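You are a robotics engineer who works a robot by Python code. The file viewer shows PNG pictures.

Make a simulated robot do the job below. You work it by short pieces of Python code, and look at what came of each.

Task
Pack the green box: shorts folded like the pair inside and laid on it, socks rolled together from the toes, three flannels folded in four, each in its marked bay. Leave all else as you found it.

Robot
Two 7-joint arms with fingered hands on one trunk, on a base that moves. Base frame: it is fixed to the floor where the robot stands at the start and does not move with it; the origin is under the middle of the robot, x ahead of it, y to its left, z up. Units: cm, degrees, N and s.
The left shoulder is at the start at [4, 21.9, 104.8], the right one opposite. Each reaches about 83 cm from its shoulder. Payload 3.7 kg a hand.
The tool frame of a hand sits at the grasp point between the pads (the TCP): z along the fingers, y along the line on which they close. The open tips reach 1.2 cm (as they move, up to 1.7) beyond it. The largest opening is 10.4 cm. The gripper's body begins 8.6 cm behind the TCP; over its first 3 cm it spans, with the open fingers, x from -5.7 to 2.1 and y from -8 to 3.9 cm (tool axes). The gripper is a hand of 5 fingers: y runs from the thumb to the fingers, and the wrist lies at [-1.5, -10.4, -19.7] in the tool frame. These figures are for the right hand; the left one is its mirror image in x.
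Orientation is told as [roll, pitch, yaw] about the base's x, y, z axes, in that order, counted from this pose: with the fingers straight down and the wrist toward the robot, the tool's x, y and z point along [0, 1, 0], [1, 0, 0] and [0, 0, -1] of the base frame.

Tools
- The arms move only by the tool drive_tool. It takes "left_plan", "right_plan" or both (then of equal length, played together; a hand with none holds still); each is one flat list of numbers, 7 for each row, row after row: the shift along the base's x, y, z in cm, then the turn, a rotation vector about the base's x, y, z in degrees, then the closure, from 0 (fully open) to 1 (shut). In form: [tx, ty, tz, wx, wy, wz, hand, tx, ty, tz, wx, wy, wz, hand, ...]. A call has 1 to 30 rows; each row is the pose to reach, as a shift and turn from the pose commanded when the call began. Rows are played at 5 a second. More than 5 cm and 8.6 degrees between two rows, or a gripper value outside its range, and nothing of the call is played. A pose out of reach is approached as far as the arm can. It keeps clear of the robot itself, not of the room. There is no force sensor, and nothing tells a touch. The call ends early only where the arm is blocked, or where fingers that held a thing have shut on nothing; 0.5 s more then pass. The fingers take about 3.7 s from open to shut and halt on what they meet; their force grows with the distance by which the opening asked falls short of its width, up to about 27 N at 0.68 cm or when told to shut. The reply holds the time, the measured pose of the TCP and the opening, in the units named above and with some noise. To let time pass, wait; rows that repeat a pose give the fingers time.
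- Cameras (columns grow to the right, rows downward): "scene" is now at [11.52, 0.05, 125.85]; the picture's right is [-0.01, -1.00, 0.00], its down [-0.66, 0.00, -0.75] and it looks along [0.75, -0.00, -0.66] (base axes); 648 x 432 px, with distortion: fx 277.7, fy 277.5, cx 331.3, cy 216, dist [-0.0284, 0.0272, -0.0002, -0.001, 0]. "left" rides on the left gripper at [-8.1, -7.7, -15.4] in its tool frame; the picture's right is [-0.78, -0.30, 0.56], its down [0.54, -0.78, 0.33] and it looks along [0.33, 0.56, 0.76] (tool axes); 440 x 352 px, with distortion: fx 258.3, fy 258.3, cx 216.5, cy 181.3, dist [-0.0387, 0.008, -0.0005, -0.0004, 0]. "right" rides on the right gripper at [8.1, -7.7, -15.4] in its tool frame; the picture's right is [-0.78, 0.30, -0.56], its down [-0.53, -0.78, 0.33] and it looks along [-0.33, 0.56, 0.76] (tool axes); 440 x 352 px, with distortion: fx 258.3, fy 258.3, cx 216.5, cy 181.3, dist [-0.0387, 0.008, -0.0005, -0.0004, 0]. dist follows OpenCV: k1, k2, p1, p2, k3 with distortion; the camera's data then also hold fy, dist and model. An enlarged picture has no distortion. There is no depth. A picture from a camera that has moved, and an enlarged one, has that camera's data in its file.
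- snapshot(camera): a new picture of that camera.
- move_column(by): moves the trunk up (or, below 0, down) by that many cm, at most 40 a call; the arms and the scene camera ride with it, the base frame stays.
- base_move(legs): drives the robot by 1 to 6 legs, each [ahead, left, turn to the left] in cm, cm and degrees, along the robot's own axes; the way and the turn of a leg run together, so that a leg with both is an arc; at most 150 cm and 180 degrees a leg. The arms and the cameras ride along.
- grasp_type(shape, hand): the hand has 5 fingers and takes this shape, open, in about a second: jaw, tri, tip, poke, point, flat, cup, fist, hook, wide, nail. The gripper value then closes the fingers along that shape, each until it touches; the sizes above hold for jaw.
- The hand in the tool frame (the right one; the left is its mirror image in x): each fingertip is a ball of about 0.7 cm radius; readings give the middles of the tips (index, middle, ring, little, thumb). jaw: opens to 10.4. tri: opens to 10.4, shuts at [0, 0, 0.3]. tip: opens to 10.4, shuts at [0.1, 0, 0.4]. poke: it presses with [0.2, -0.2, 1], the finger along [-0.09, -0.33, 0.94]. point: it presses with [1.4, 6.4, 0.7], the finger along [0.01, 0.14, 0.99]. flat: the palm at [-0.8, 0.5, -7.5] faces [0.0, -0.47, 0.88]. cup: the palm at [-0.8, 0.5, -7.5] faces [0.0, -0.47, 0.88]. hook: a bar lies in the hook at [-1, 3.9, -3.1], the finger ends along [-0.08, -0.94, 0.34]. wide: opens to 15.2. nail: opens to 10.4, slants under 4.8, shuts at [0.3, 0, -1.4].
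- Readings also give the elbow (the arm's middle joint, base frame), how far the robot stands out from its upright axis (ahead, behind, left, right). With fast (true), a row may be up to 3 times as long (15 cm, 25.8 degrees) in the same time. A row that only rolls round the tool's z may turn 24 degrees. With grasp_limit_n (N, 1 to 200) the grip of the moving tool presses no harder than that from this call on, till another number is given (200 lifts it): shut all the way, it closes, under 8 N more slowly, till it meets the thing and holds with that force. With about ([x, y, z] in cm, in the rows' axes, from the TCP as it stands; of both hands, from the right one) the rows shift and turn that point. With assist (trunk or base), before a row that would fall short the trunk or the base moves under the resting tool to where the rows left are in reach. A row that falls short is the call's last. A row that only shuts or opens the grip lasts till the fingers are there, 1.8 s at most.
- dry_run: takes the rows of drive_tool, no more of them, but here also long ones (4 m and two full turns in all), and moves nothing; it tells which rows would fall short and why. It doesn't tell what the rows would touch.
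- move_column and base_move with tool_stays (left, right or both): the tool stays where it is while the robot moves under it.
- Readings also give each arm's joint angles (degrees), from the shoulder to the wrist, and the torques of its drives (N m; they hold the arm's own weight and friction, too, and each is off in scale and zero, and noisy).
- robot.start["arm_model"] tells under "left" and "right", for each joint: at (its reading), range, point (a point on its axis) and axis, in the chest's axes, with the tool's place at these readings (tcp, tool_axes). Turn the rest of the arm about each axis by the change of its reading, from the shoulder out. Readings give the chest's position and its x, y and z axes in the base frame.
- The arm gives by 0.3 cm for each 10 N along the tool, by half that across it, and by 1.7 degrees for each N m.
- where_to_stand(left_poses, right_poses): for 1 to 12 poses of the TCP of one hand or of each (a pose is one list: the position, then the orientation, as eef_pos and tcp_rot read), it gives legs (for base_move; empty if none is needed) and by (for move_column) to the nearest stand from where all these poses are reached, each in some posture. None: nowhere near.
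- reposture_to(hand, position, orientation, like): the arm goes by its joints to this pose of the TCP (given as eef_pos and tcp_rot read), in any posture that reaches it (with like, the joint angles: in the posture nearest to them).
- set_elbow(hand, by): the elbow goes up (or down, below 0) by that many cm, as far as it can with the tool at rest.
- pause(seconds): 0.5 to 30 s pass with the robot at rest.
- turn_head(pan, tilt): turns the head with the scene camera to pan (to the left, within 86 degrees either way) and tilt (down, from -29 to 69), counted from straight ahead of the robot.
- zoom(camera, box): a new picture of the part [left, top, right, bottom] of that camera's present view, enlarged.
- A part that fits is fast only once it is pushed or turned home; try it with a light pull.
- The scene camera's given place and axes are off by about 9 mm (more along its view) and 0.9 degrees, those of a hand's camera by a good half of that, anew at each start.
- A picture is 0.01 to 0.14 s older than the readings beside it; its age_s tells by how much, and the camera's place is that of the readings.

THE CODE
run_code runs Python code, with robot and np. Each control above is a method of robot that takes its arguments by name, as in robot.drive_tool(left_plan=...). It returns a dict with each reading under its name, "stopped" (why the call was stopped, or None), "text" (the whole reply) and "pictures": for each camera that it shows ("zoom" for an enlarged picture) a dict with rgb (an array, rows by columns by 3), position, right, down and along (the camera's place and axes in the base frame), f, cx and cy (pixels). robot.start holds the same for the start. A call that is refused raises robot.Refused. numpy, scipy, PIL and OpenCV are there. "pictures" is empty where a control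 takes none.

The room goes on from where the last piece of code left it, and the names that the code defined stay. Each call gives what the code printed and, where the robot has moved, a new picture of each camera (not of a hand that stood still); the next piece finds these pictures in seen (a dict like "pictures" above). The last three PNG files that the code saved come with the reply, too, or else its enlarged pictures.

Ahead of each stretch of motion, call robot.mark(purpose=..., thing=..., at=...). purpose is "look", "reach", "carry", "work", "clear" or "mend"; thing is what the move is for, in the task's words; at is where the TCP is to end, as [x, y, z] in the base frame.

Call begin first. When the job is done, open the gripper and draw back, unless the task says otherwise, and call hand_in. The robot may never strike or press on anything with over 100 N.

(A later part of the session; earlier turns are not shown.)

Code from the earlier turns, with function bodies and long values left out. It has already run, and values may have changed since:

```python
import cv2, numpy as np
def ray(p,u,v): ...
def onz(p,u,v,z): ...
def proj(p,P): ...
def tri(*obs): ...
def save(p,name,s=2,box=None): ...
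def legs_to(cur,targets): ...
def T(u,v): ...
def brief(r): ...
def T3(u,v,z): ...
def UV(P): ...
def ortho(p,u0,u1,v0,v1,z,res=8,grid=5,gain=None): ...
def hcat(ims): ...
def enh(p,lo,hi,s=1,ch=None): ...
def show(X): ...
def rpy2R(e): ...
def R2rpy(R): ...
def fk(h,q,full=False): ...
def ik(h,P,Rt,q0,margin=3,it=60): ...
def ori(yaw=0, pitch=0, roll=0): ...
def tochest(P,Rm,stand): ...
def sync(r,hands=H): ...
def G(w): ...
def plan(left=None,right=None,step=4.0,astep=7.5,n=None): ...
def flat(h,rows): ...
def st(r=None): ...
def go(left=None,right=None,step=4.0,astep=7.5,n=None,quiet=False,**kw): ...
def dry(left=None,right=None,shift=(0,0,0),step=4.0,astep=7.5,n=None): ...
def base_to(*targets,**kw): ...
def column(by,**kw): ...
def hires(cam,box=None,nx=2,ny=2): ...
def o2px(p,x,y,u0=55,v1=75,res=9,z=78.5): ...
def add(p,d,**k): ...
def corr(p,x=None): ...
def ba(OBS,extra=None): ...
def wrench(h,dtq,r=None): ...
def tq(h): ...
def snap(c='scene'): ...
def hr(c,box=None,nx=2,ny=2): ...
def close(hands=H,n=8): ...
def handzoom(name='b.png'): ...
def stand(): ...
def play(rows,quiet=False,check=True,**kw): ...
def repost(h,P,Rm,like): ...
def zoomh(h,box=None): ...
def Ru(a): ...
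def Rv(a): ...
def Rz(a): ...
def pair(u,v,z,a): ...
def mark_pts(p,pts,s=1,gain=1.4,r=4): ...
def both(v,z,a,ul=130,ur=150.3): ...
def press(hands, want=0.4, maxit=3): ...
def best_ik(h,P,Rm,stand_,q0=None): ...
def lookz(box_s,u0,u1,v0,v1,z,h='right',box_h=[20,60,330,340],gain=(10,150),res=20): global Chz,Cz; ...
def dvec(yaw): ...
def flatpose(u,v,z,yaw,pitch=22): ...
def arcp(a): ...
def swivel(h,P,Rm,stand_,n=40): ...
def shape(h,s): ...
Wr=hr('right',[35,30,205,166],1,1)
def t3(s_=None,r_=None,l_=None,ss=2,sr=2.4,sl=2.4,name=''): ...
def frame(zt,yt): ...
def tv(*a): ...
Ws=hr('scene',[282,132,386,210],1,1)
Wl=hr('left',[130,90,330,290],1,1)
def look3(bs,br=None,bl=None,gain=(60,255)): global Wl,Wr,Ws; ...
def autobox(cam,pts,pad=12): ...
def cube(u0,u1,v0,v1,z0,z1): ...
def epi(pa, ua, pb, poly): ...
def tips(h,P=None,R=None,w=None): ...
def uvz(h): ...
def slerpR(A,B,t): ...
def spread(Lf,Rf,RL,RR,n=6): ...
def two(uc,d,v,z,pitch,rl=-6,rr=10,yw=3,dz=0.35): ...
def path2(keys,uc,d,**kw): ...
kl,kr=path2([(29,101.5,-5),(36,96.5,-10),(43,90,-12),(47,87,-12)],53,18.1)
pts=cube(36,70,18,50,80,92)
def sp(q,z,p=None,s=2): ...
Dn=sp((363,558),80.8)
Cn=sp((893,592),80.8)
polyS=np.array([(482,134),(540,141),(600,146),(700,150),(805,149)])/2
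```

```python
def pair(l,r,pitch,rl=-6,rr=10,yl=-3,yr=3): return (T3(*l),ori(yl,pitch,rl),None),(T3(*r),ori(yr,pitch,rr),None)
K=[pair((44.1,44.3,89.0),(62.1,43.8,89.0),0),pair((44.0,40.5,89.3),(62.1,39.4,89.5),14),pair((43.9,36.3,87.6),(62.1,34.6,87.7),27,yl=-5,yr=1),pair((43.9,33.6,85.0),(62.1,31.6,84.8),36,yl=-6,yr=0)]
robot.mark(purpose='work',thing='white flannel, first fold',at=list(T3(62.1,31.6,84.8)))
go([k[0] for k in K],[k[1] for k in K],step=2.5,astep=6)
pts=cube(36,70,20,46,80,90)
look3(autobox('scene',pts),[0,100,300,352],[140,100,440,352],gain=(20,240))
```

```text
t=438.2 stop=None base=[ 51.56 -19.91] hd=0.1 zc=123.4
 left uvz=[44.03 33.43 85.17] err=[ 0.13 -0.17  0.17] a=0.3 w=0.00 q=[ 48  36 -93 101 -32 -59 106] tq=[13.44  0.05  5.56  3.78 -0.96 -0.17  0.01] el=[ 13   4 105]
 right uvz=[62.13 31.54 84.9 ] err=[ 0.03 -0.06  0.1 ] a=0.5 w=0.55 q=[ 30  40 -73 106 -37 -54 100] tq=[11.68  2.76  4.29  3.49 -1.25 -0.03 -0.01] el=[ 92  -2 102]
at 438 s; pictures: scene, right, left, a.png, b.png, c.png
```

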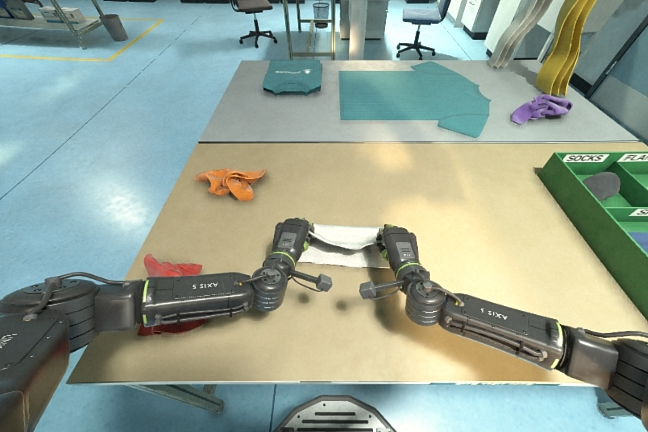

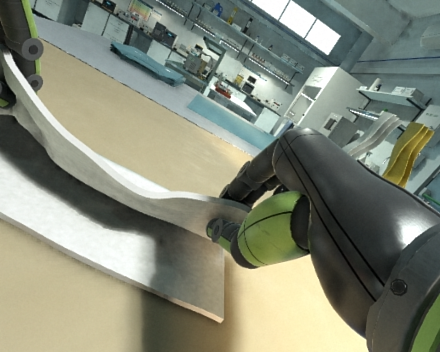

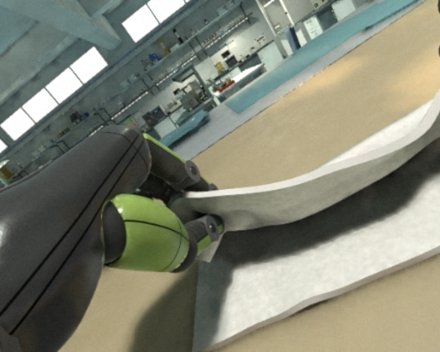

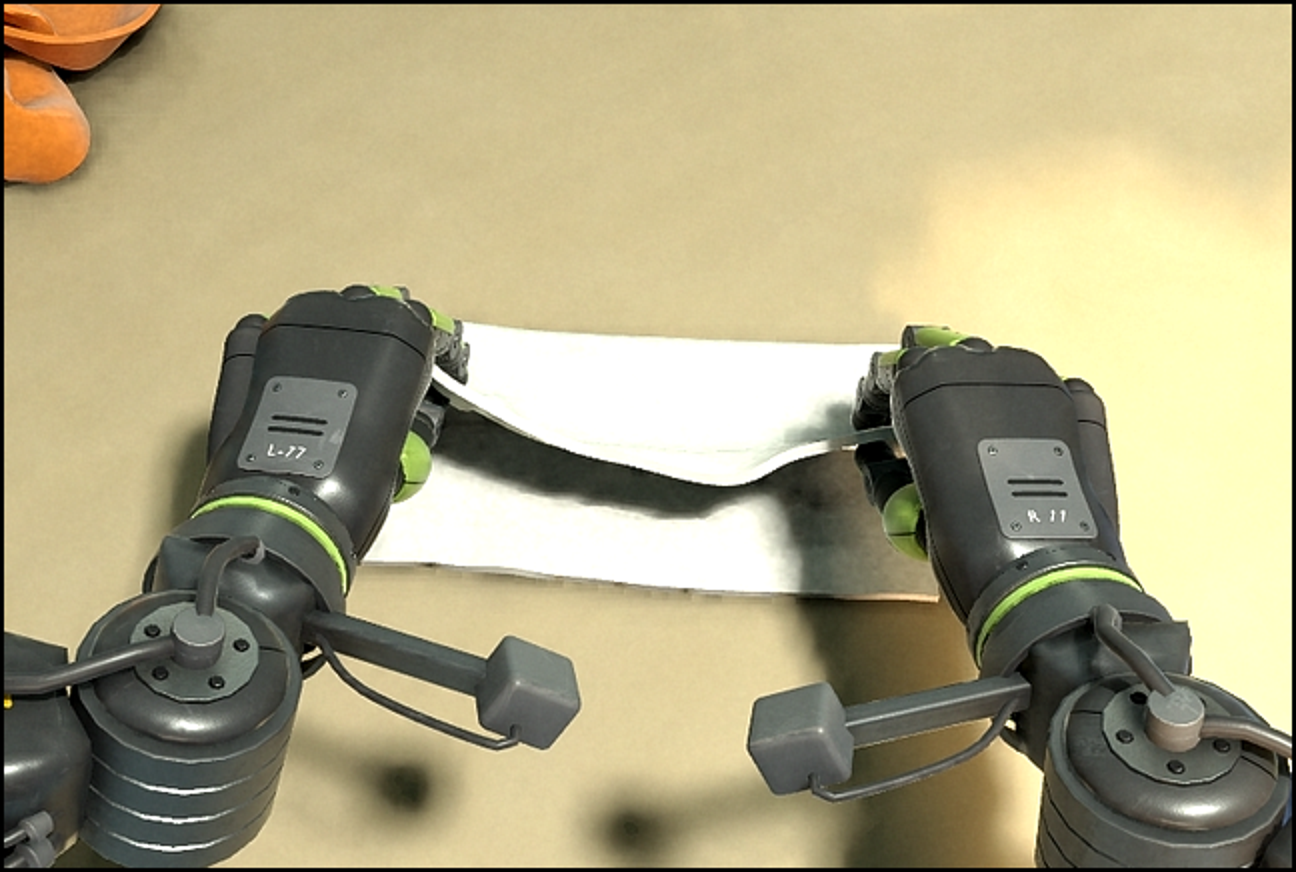

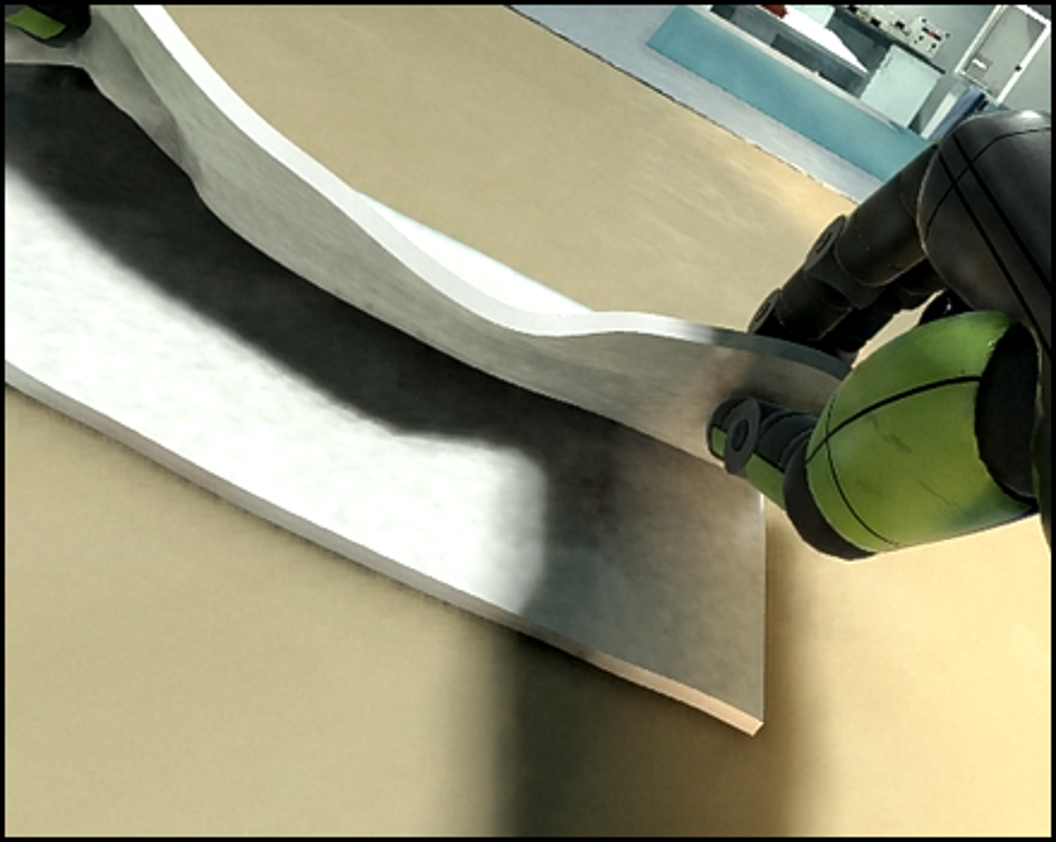

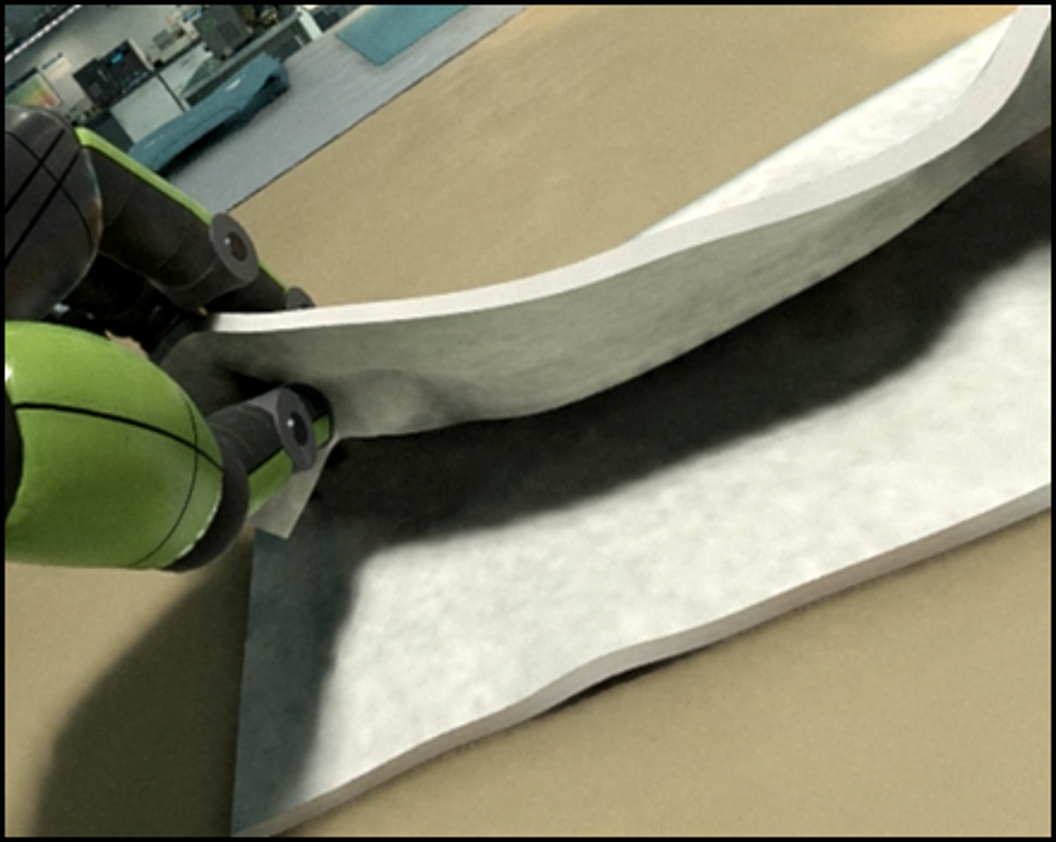

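```python
print('near',sp((365,563),80.8),sp((640,585),80.8),sp((938,596),80.8),'r cam C',sp((762,722),80.8,Wr,2.4),'l cam',sp((235,828),80.8,Wl,2.4))
print('fold',sp((470,322),82.5),sp((680,339),82.5),sp((890,344),82.5))
polyS=np.array([(437,378),(470,402),(530,434),(600,458),(680,479),(735,484),(770,470),(815,448),(890,434)])/2
print('top edge L')
for q in [(220,322),(400,312),(550,283),(700,230),(900,160)]: epi(Wl,np.array(q)/2.4,Ws,polyS)
print('top edge R')
for q in [(200,80),(350,205),(520,320),(650,323),(800,352)]: epi(Wr,np.array(q)/2.4,Ws,polyS)
```

```text
near [41.63 28.48] [53.06 27.52] [65.26 27.08] r cam C [65.3  27.75] l cam [39.24 29.1 ]
fold [45.54 40.01] [54.99 39.08] [64.35 38.85]
top edge L
[44.86 31.8  89.14] 0.12
[47.77 30.68 87.8 ] 0.0
[50.17 29.99 87.11] 0.01
[52.49 29.31 86.89] 0.0
[55.32 28.94 86.37] 0.0
top edge R
[49.92 30.15 87.03] 0.0
[53.3  29.25 86.62] 0.01
[56.88 29.01 86.2 ] 0.0
[59.08 29.62 87.07] 0.0
[62.09 30.08 87.81] 0.0
at 438 s; pictures: none, as the robot has not moved
```

```python
k=pair((43.8,33.3,83.6),(62.2,31.4,83.3),40,yl=-6,yr=0)
go([k[0]],[k[1]],n=[2],quiet=True)
robot.mark(purpose='clear',thing='white flannel, first fold',at=list(T3(68,23,90)))
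go([(None,None,G(2.6))],[(None,None,G(2.6))],n=[4],quiet=True)
go([(T3(42.3,29,85),None,G(3.2)),(T3(37,24,91),ori(-10,30,-5),G(5))],[(T3(63.7,27.2,84.7),None,G(3.2)),(T3(71,24,91),ori(15,25,5),G(5))],step=[1.5,3])
pts=cube(36,70,20,46,80,86)
look3(autobox('scene',pts),[0,100,300,352],[140,100,440,352],gain=(60,255))
```

```text
t=444.8 stop=None base=[ 51.55 -19.91] hd=0.1 zc=123.4
 left uvz=[37.2  23.99 91.14] err=[ 0.2  -0.01  0.14] a=0.2 w=4.84 q=[ 49  58 -93 130 -23 -61  98] tq=[10.71  2.62  5.    3.83 -1.04 -0.15 -0.06] el=[  4  -2 111]
 right uvz=[71.02 24.   91.08] err=[0.02 0.   0.08] a=0.6 w=4.80 q=[ 37  70 -75 128 -11 -40  87] tq=[ 9.33  5.87  4.4   2.21 -0.96  0.08 -0.02] el=[102  -7 114]
at 445 s; pictures: scene, right, left, a.png, b.png, c.png
```

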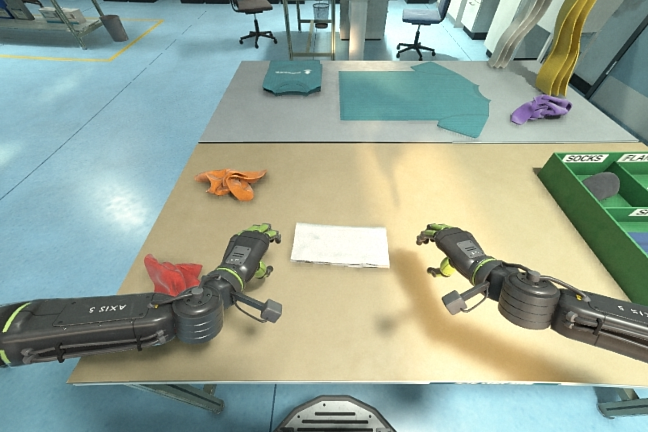

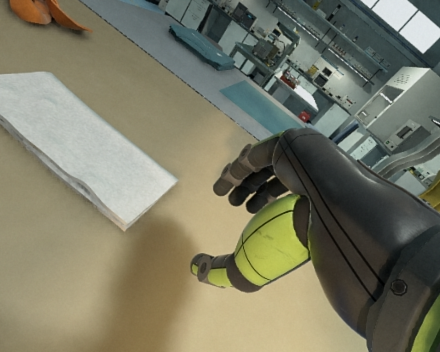

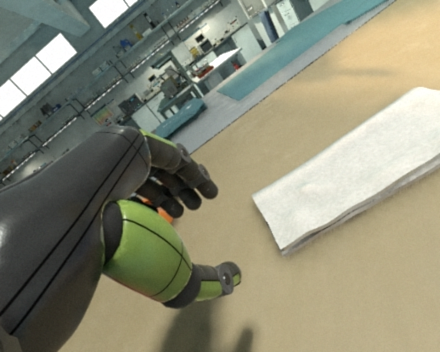

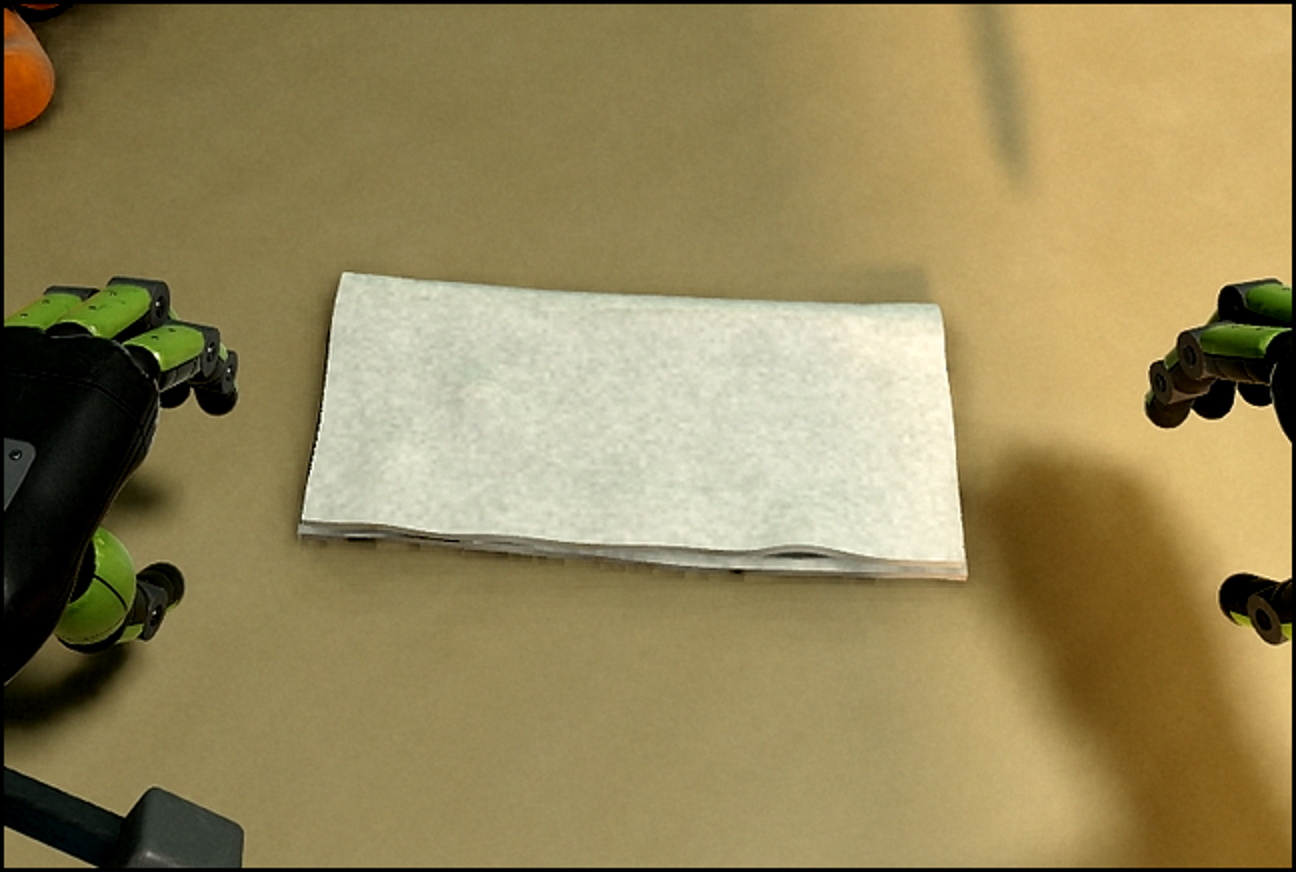

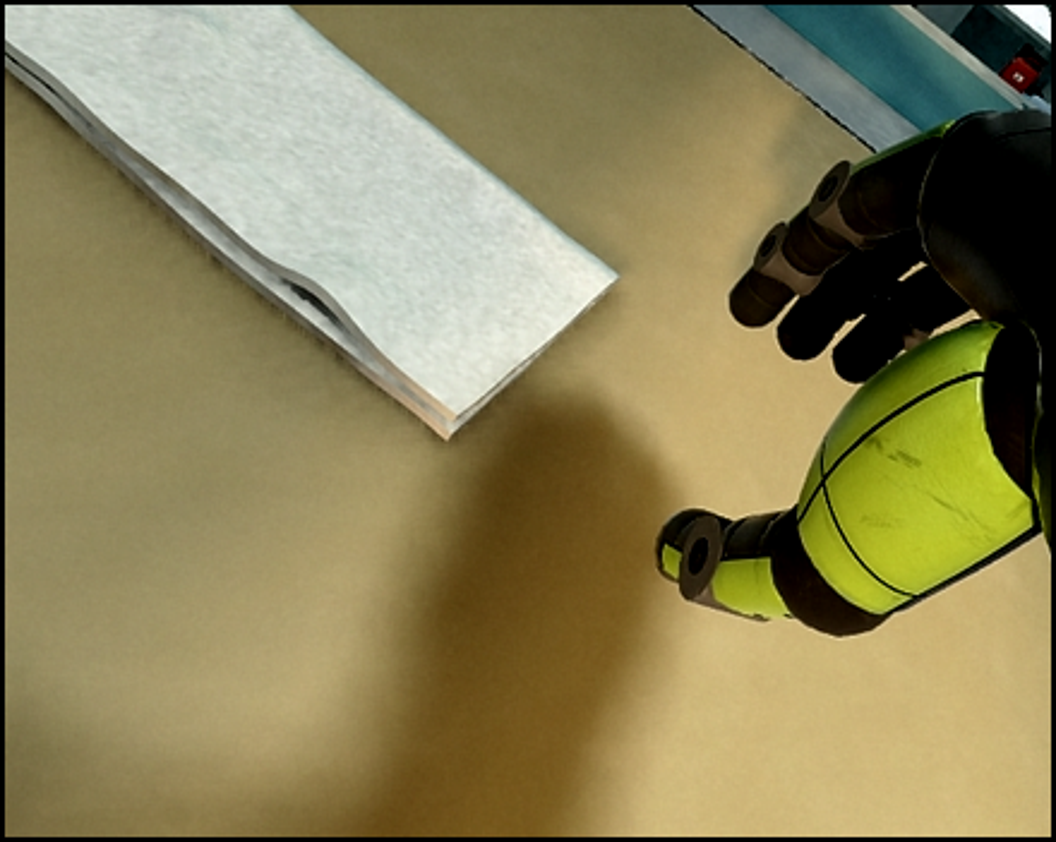

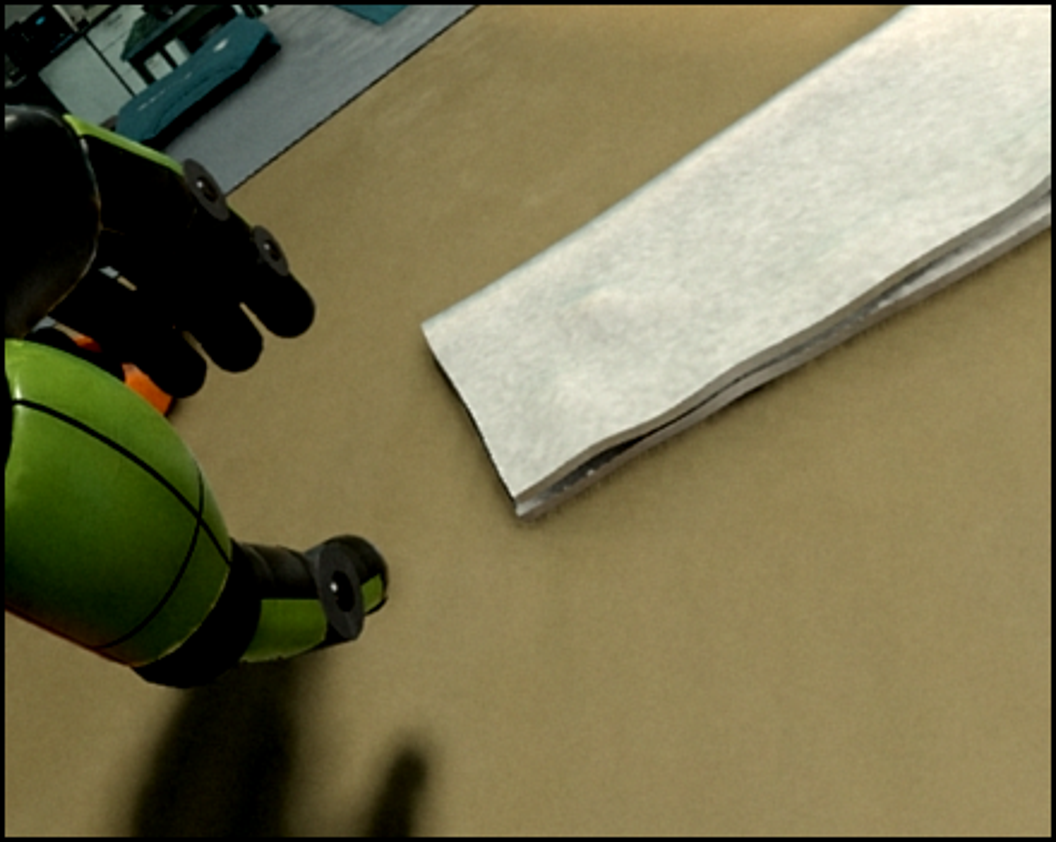

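```python
cs=[sp((302,522),81.2),sp((965,562),81.2),sp((941,305),81.6),sp((343,272),81.6)];print(cs)
ctr=np.mean(cs,0);ax=(cs[1]+cs[2]-cs[0]-cs[3]);ang=np.degrees(np.arctan2(ax[1],ax[0]));print(ctr,ang,np.linalg.norm(ax)/2)
print('right cam',sp((456,415),81.2,Wr,2.4),sp((618,277),81.4,Wr,2.4),'left cam',sp((515,497),81.2,Wl,2.4),sp((422,326),81.4,Wl,2.4))
Rp=ori(90+ang,0,0)
dry(right=[(T3(58,32,91),ori(65,8,0),G(5.5)),(T3(ctr[0],ctr[1],85),Rp,G(5.5)),(T3(ctr[0],ctr[1],81.7),Rp,None),(T3(ctr[0],ctr[1],98),Rp,None)])
```

```text
[array([39.76, 29.02]), array([65.19, 27.41]), array([65.65, 39.51]), array([40.31, 41.16])]
[52.73 34.27] -3.6739839696575505 25.437278254561754
right cam [64.91 28.07] [65.45 40.01] left cam [39.7  29.32] [40.09 41.27]
17 rows: every row is in reach
right fingertips at the last pose, as now bent (base frame): [[102.9, 21.3, 97.7], [103.2, 23.0, 97.6], [103.5, 24.6, 98.1], [103.6, 26.1, 99.3], [109.3, 20.6, 97.8]]
at 445 s; pictures: scene
```

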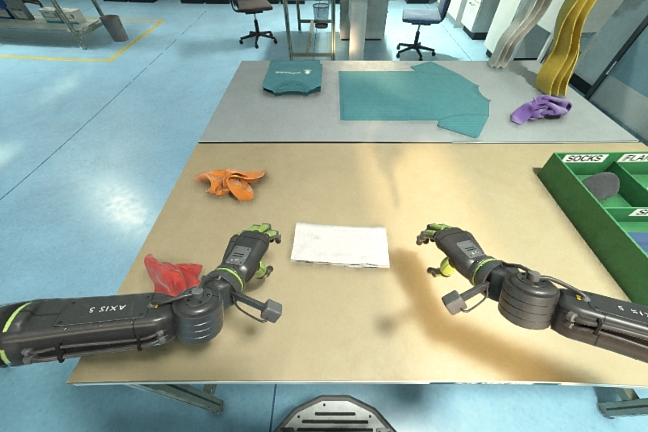

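```python
robot.mark(purpose='reach',thing='white flannel, middle for the second fold',at=list(T3(52.55,34.9,82)))
go(left=[(T3(30,29,100),ori(-15,20,0),G(5)),None,None],right=[(T3(58,32,90),ori(65,8,0),G(5.5)),(T3(52.55,34.9,85),Rp,G(5.5)),(T3(52.55,34.9,82.0),Rp,None)],step=[4,3,1.5],astep=8)
press(['right'],0.35)
pts=cube(36,70,20,46,80,90)
look3(autobox('scene',pts),[80,100,380,352],None,gain=(40,255))
```

```text
t=448.8 stop=None base=[ 51.56 -19.91] hd=0.1 zc=123.5
 left uvz=[ 30.16  28.94 100.1 ] err=[ 0.16 -0.06  0.1 ] a=0.2 w=4.84 q=[ 76  70 -92 129  23 -48  71] tq=[11.09  0.93  6.26  1.7  -0.78  0.35 -0.03] el=[  1  -3 120]
 right uvz=[52.53 34.89 82.1 ] err=[-0.02 -0.01  0.1 ] a=0.3 w=5.54 q=[  71   15 -100   54  119  -46  -65] tq=[20.45  0.36  3.85 -0.2   0.44  0.26  0.01] el=[ 80  14 113]
press {'right': (81.92, np.float64(0.37))}
at 450 s; pictures: scene, right, left, a.png, b.png
```

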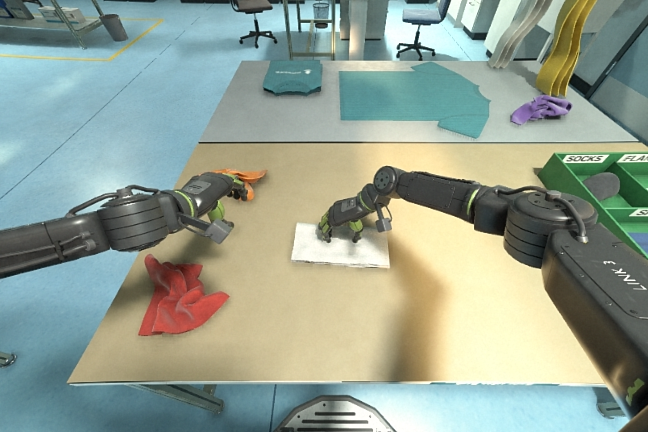

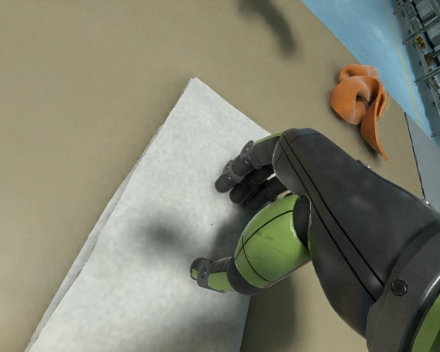

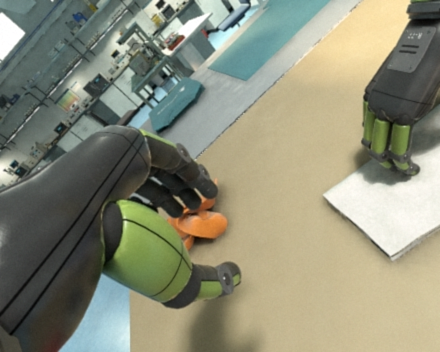

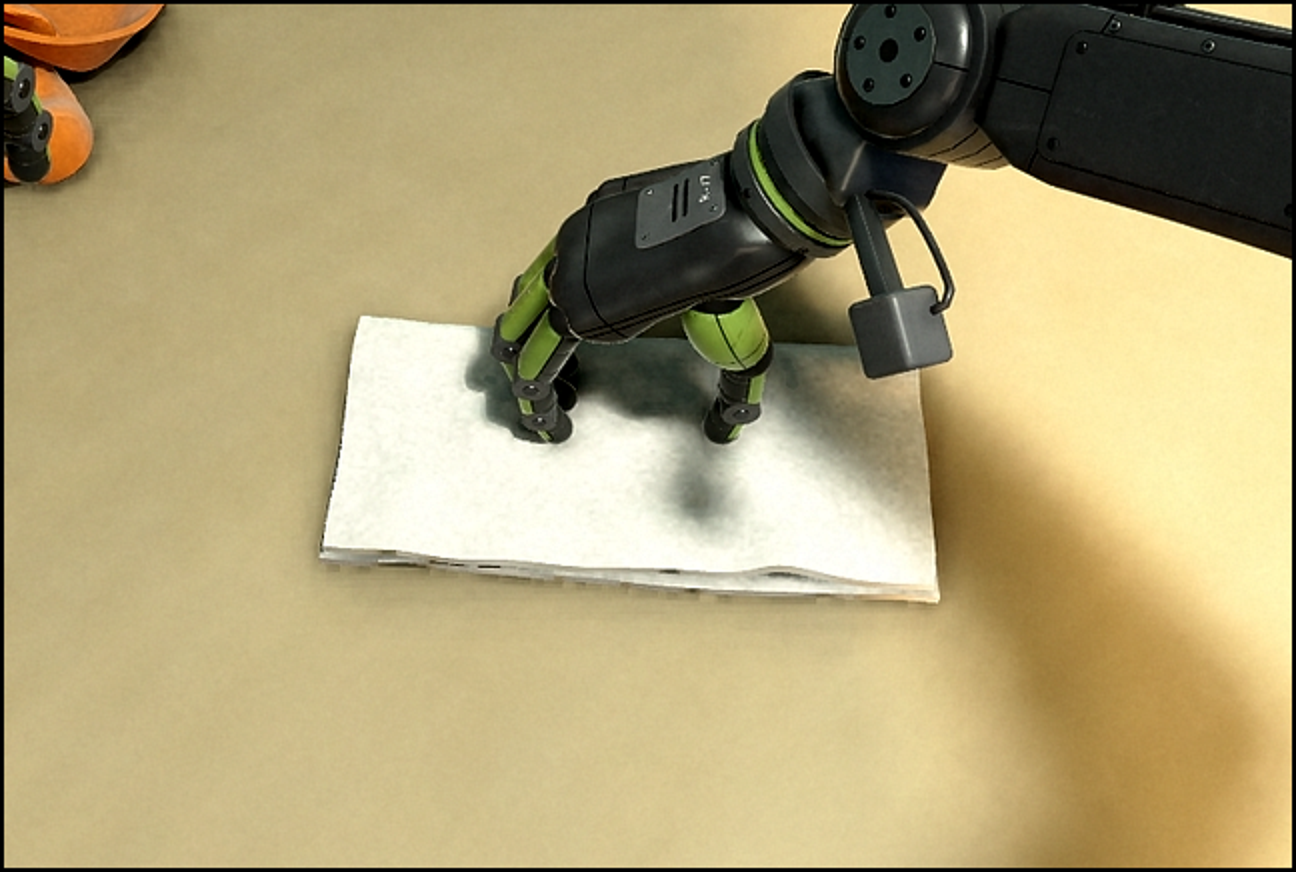

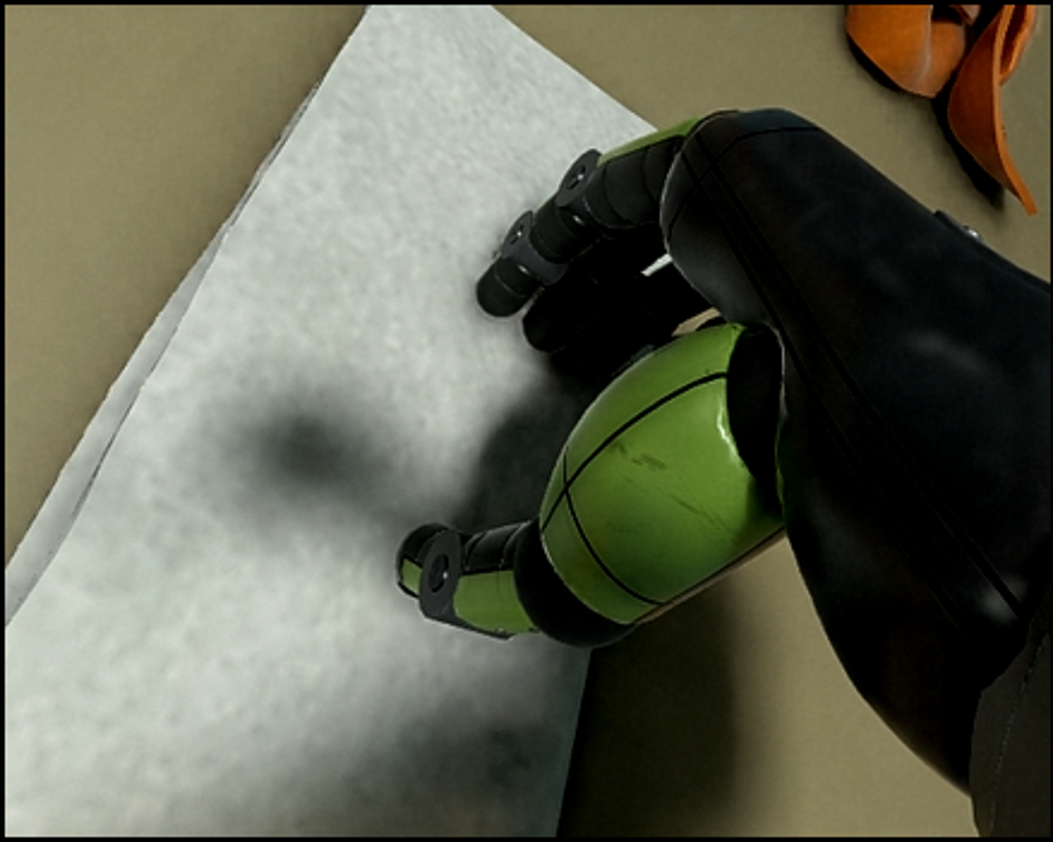

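```python
robot.mark(purpose='work',thing='white flannel, second fold',at=list(T3(52.55,34.9,82)))
ok=close(['right'],10);print(ok)
look3(autobox('scene',pts),[80,100,380,352],[280,110,440,290],gain=(40,255))
```

```text
t=453.1 stop=None base=[ 51.56 -19.91] hd=0.1 zc=123.5
 left uvz=[ 30.17  28.91 100.11] err=[ 0.17 -0.09  0.11] a=0.2 w=4.84 q=[ 76  70 -92 129  23 -48  70] tq=[11.38  1.06  6.6   1.36 -0.79  0.39 -0.04] el=[  1  -3 120]
 right uvz=[52.44 34.97 81.89] err=[-0.11  0.07  0.34] a=0.2 w=1.29 q=[ 71  15 -99  54 119 -46 -65] tq=[18.41  0.61  2.65 -0.67 -0.01 -0.09 -0.09] el=[ 80  14 113]
True
at 453 s; pictures: scene, right, a.png, b.png, c.png
```

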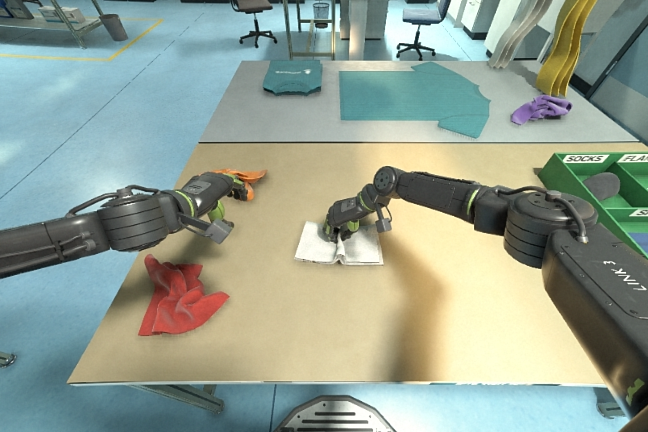

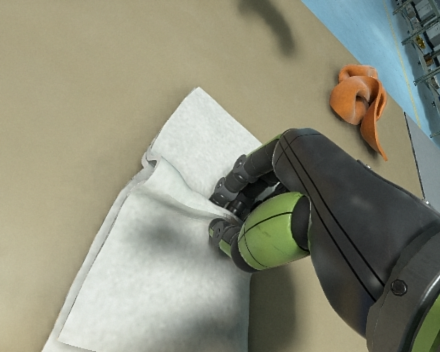

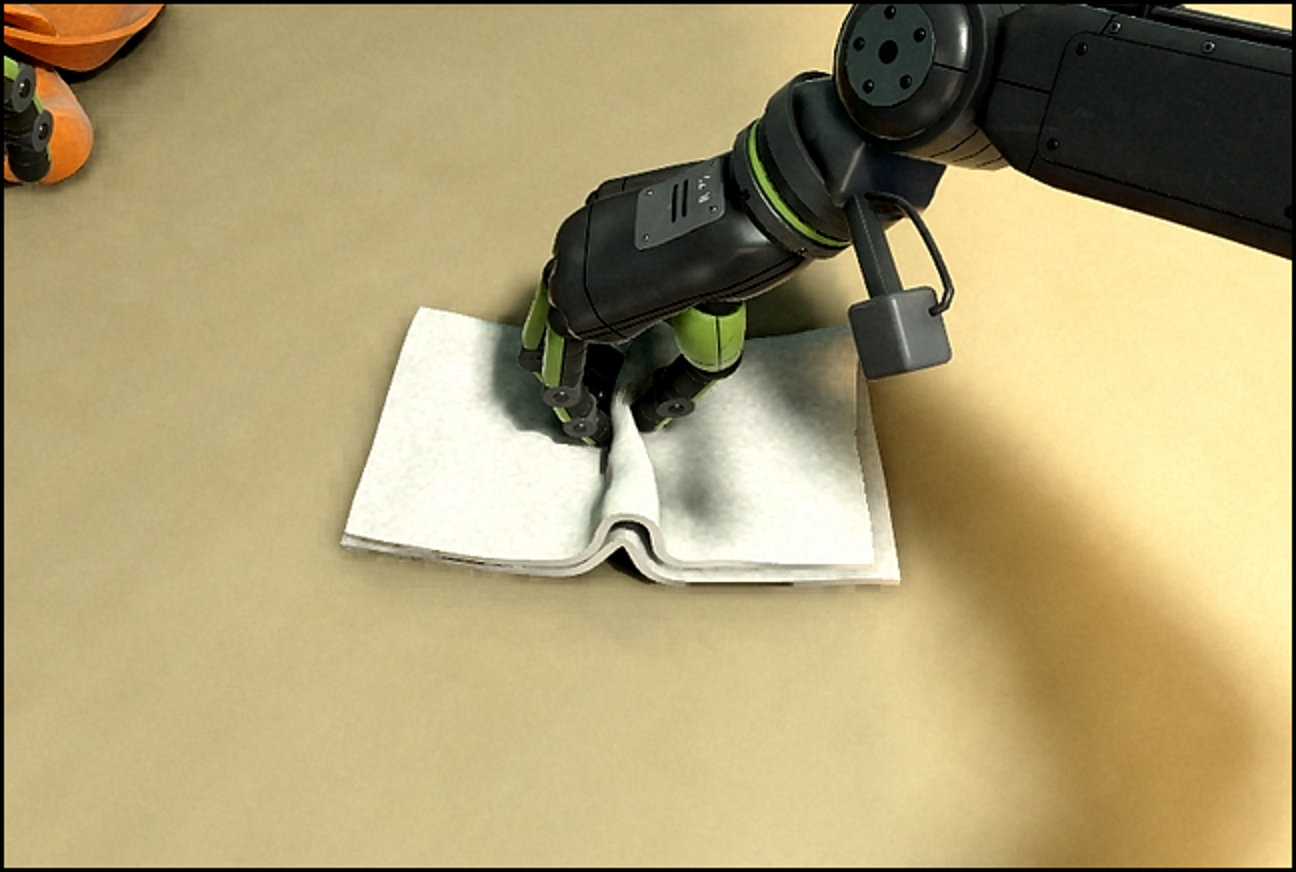

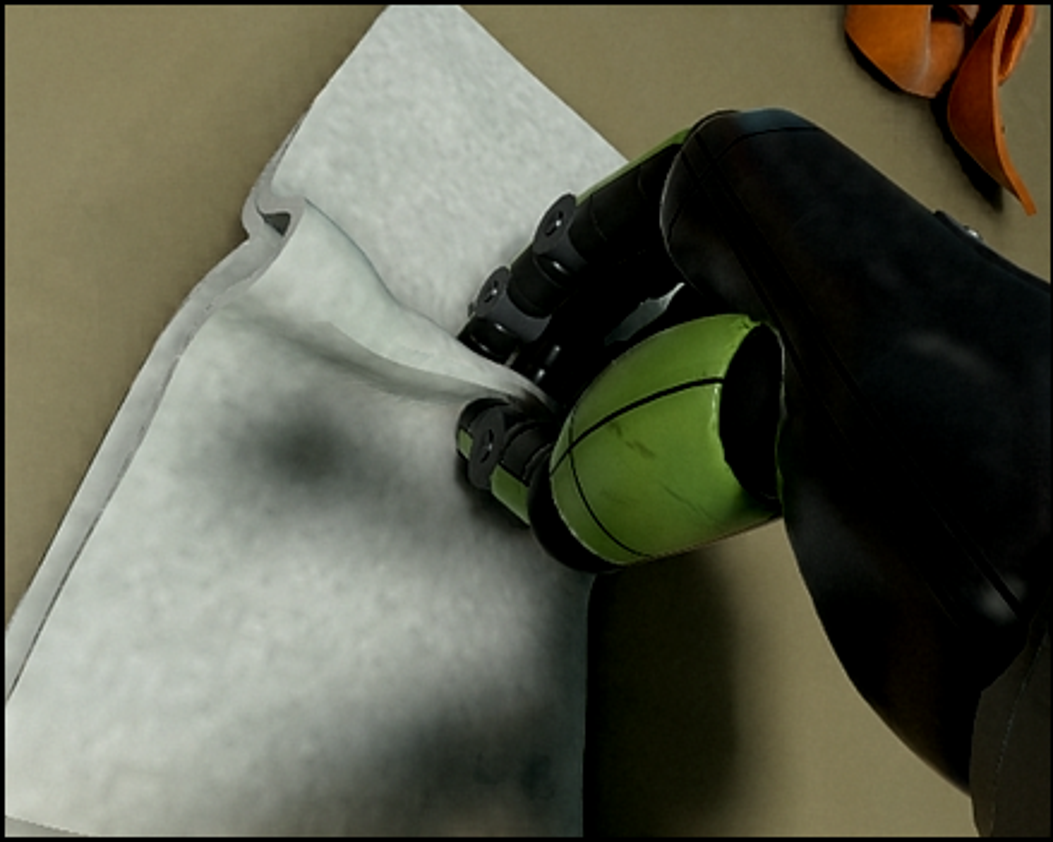

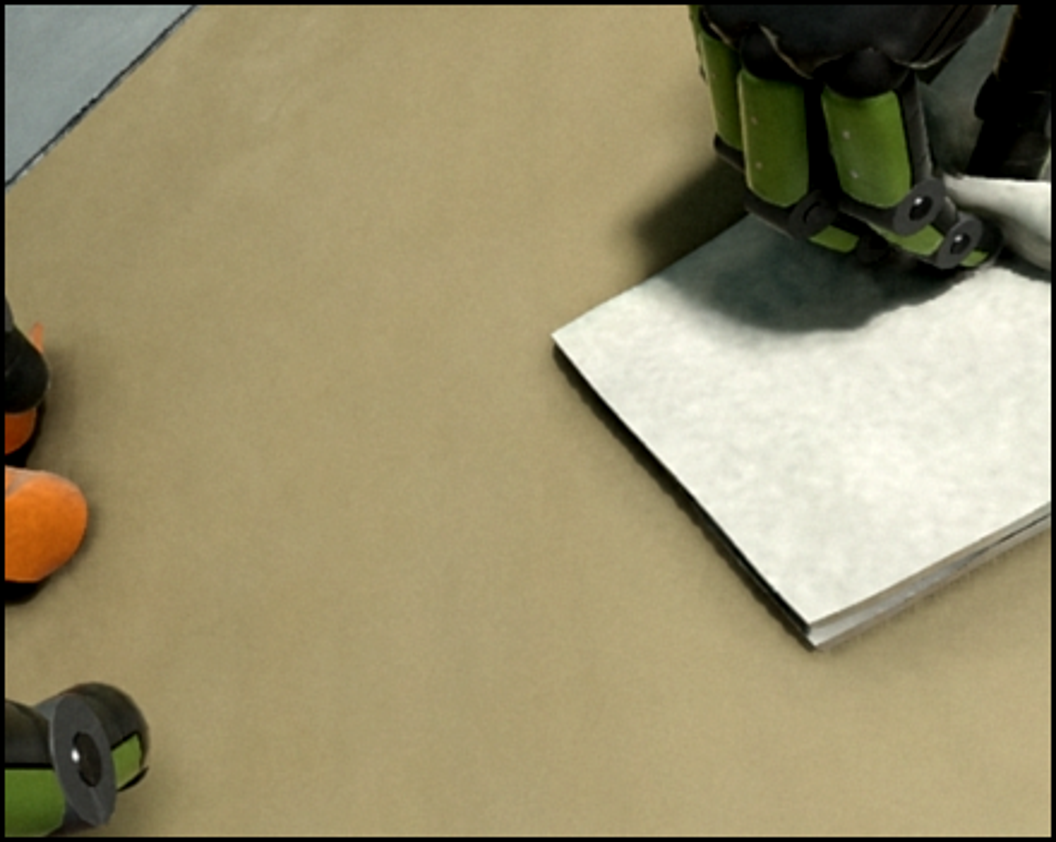

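```python
assert ok
robot.mark(purpose='work',thing='white flannel, second fold',at=list(T3(52.55,34.9,97)))
go(right=[(T3(52.55,34.9,87.5),None,None)],step=1.5)
look3(autobox('scene',pts),[80,100,380,352],[280,110,440,290],gain=(40,255))
```

```text
t=455.1 stop=None base=[ 51.56 -19.91] hd=0.1 zc=123.3
 left uvz=[ 30.16  28.94 100.09] err=[ 0.16 -0.06  0.09] a=0.3 w=4.84 q=[ 76  70 -92 129  23 -48  70] tq=[11.48  1.41  6.46  1.42 -0.79  0.4  -0.02] el=[  0  -3 120]
 right uvz=[52.65 34.84 87.56] err=[ 0.1  -0.06  0.06] a=0.3 w=1.25 q=[  79   19 -102   63  119  -46  -58] tq=[21.79  0.68  5.07 -0.07  0.51  0.41 -0.03] el=[ 82  15 117]
at 455 s; pictures: scene, right, a.png, b.png, c.png
```

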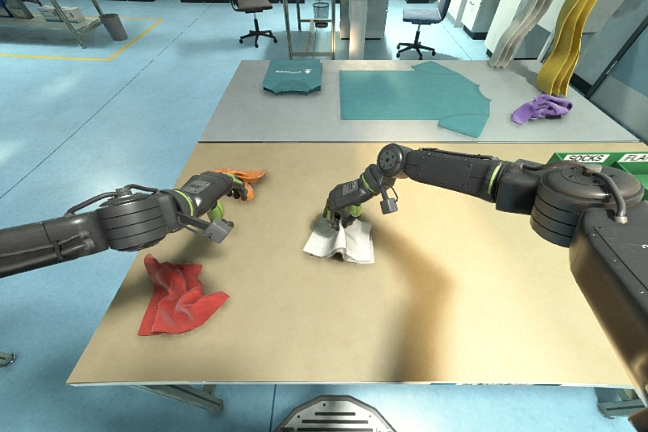

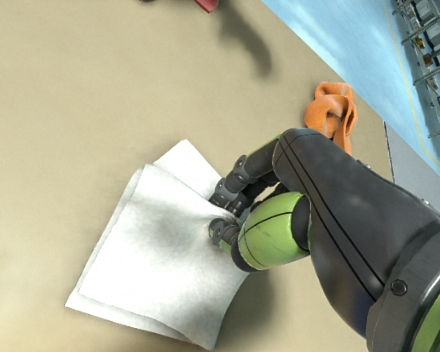

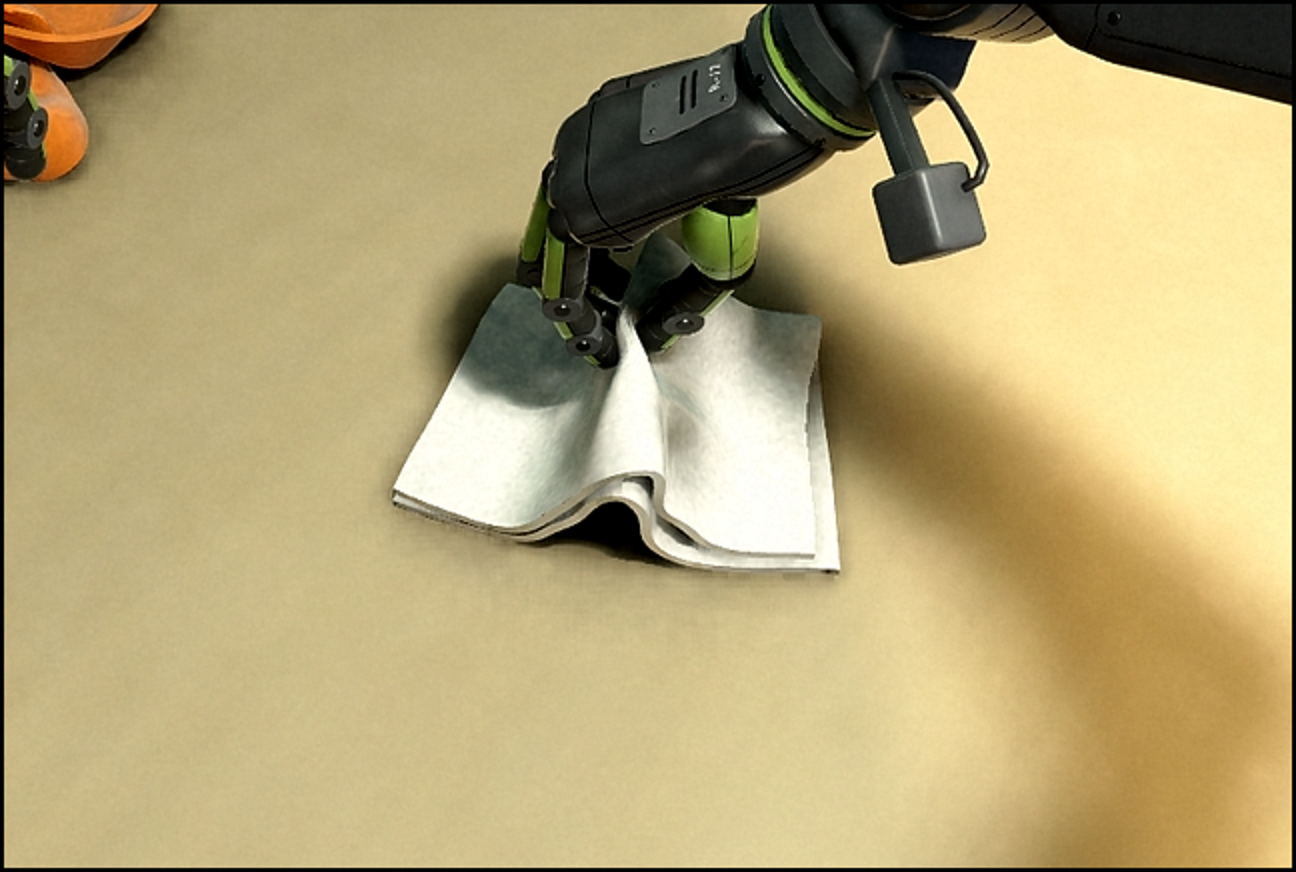

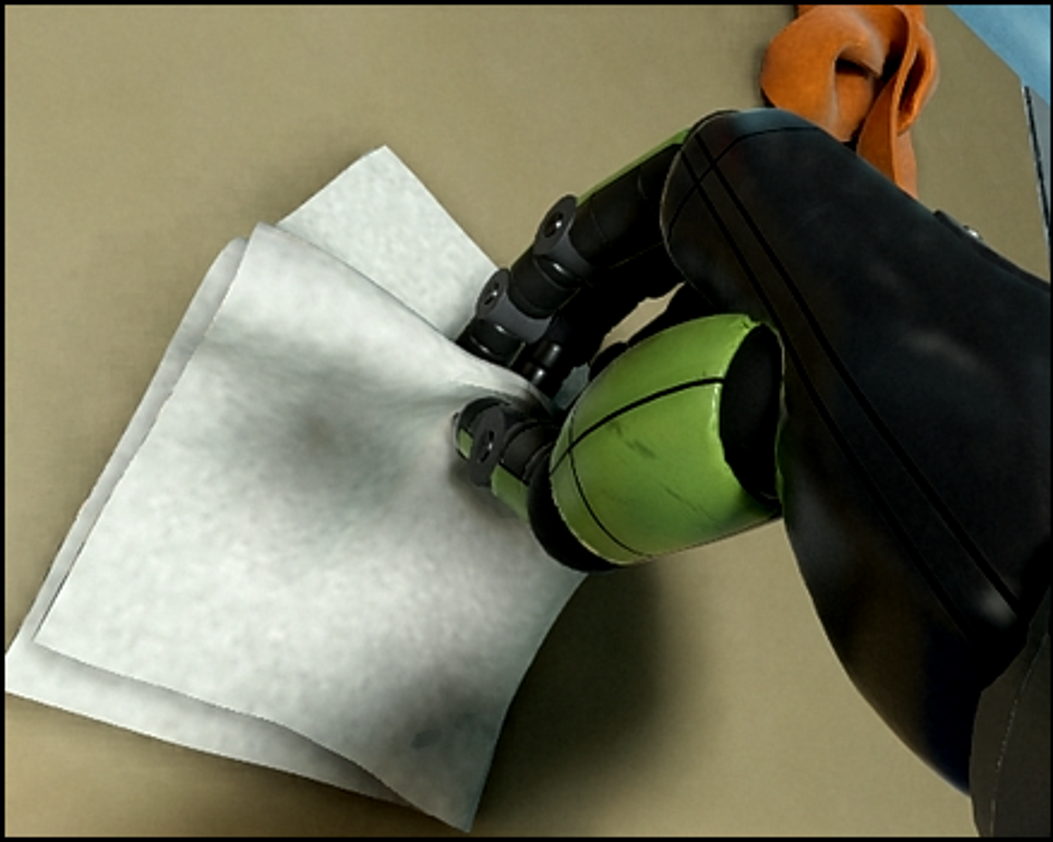

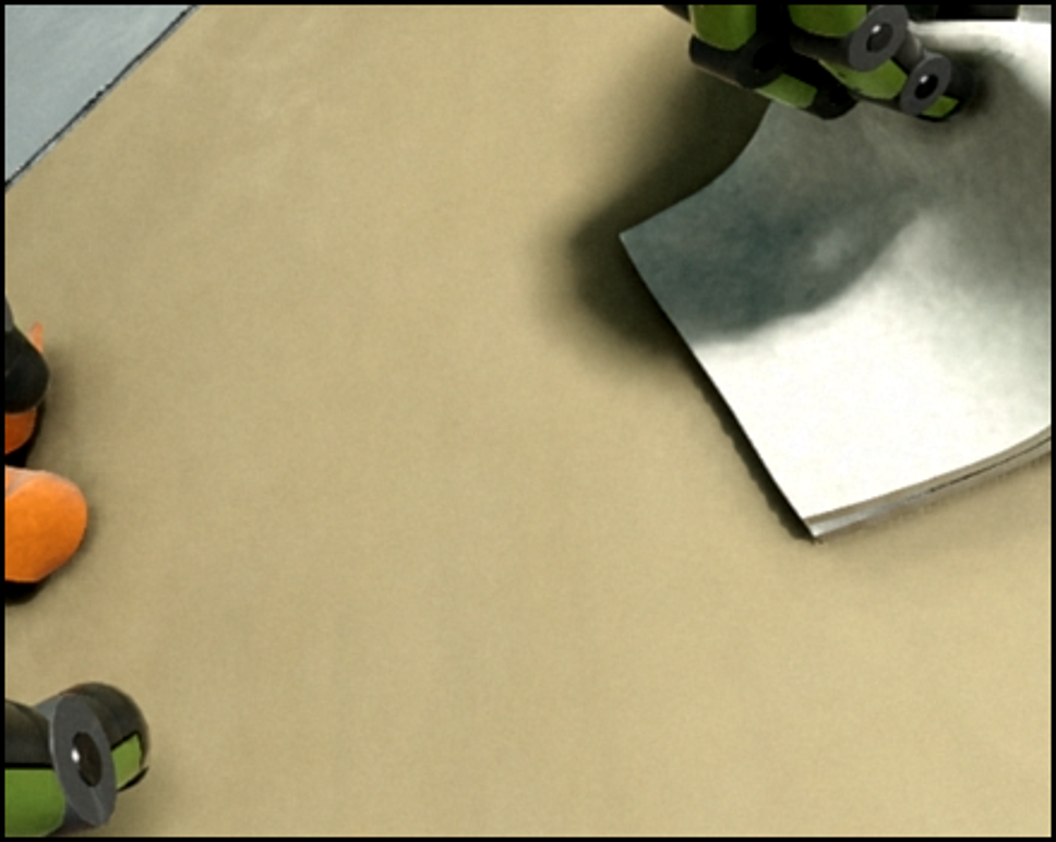

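```python
go(right=[(T3(52.55,34.9,99),None,None)],step=2.5)
pts=cube(40,64,24,44,82,102)
look3(autobox('scene',pts),[40,100,340,352],[240,20,440,240],gain=(40,255))
```

```text
t=456.5 stop=None base=[ 51.56 -19.91] hd=0.1 zc=123.5
 left uvz=[ 30.16  28.92 100.1 ] err=[ 0.16 -0.08  0.1 ] a=0.3 w=4.84 q=[ 75  70 -92 129  23 -48  71] tq=[11.66  1.45  6.37  1.2  -0.76  0.38 -0.09] el=[  1  -3 120]
 right uvz=[52.64 34.88 99.17] err=[ 0.09 -0.02  0.17] a=0.3 w=1.25 q=[ 90  22 -99  71 120 -54 -48] tq=[21.54 -0.11  5.81 -1.22  0.61  0.4   0.02] el=[ 84  15 123]
at 459 s; pictures: scene, right, a.png, b.png, c.png
```

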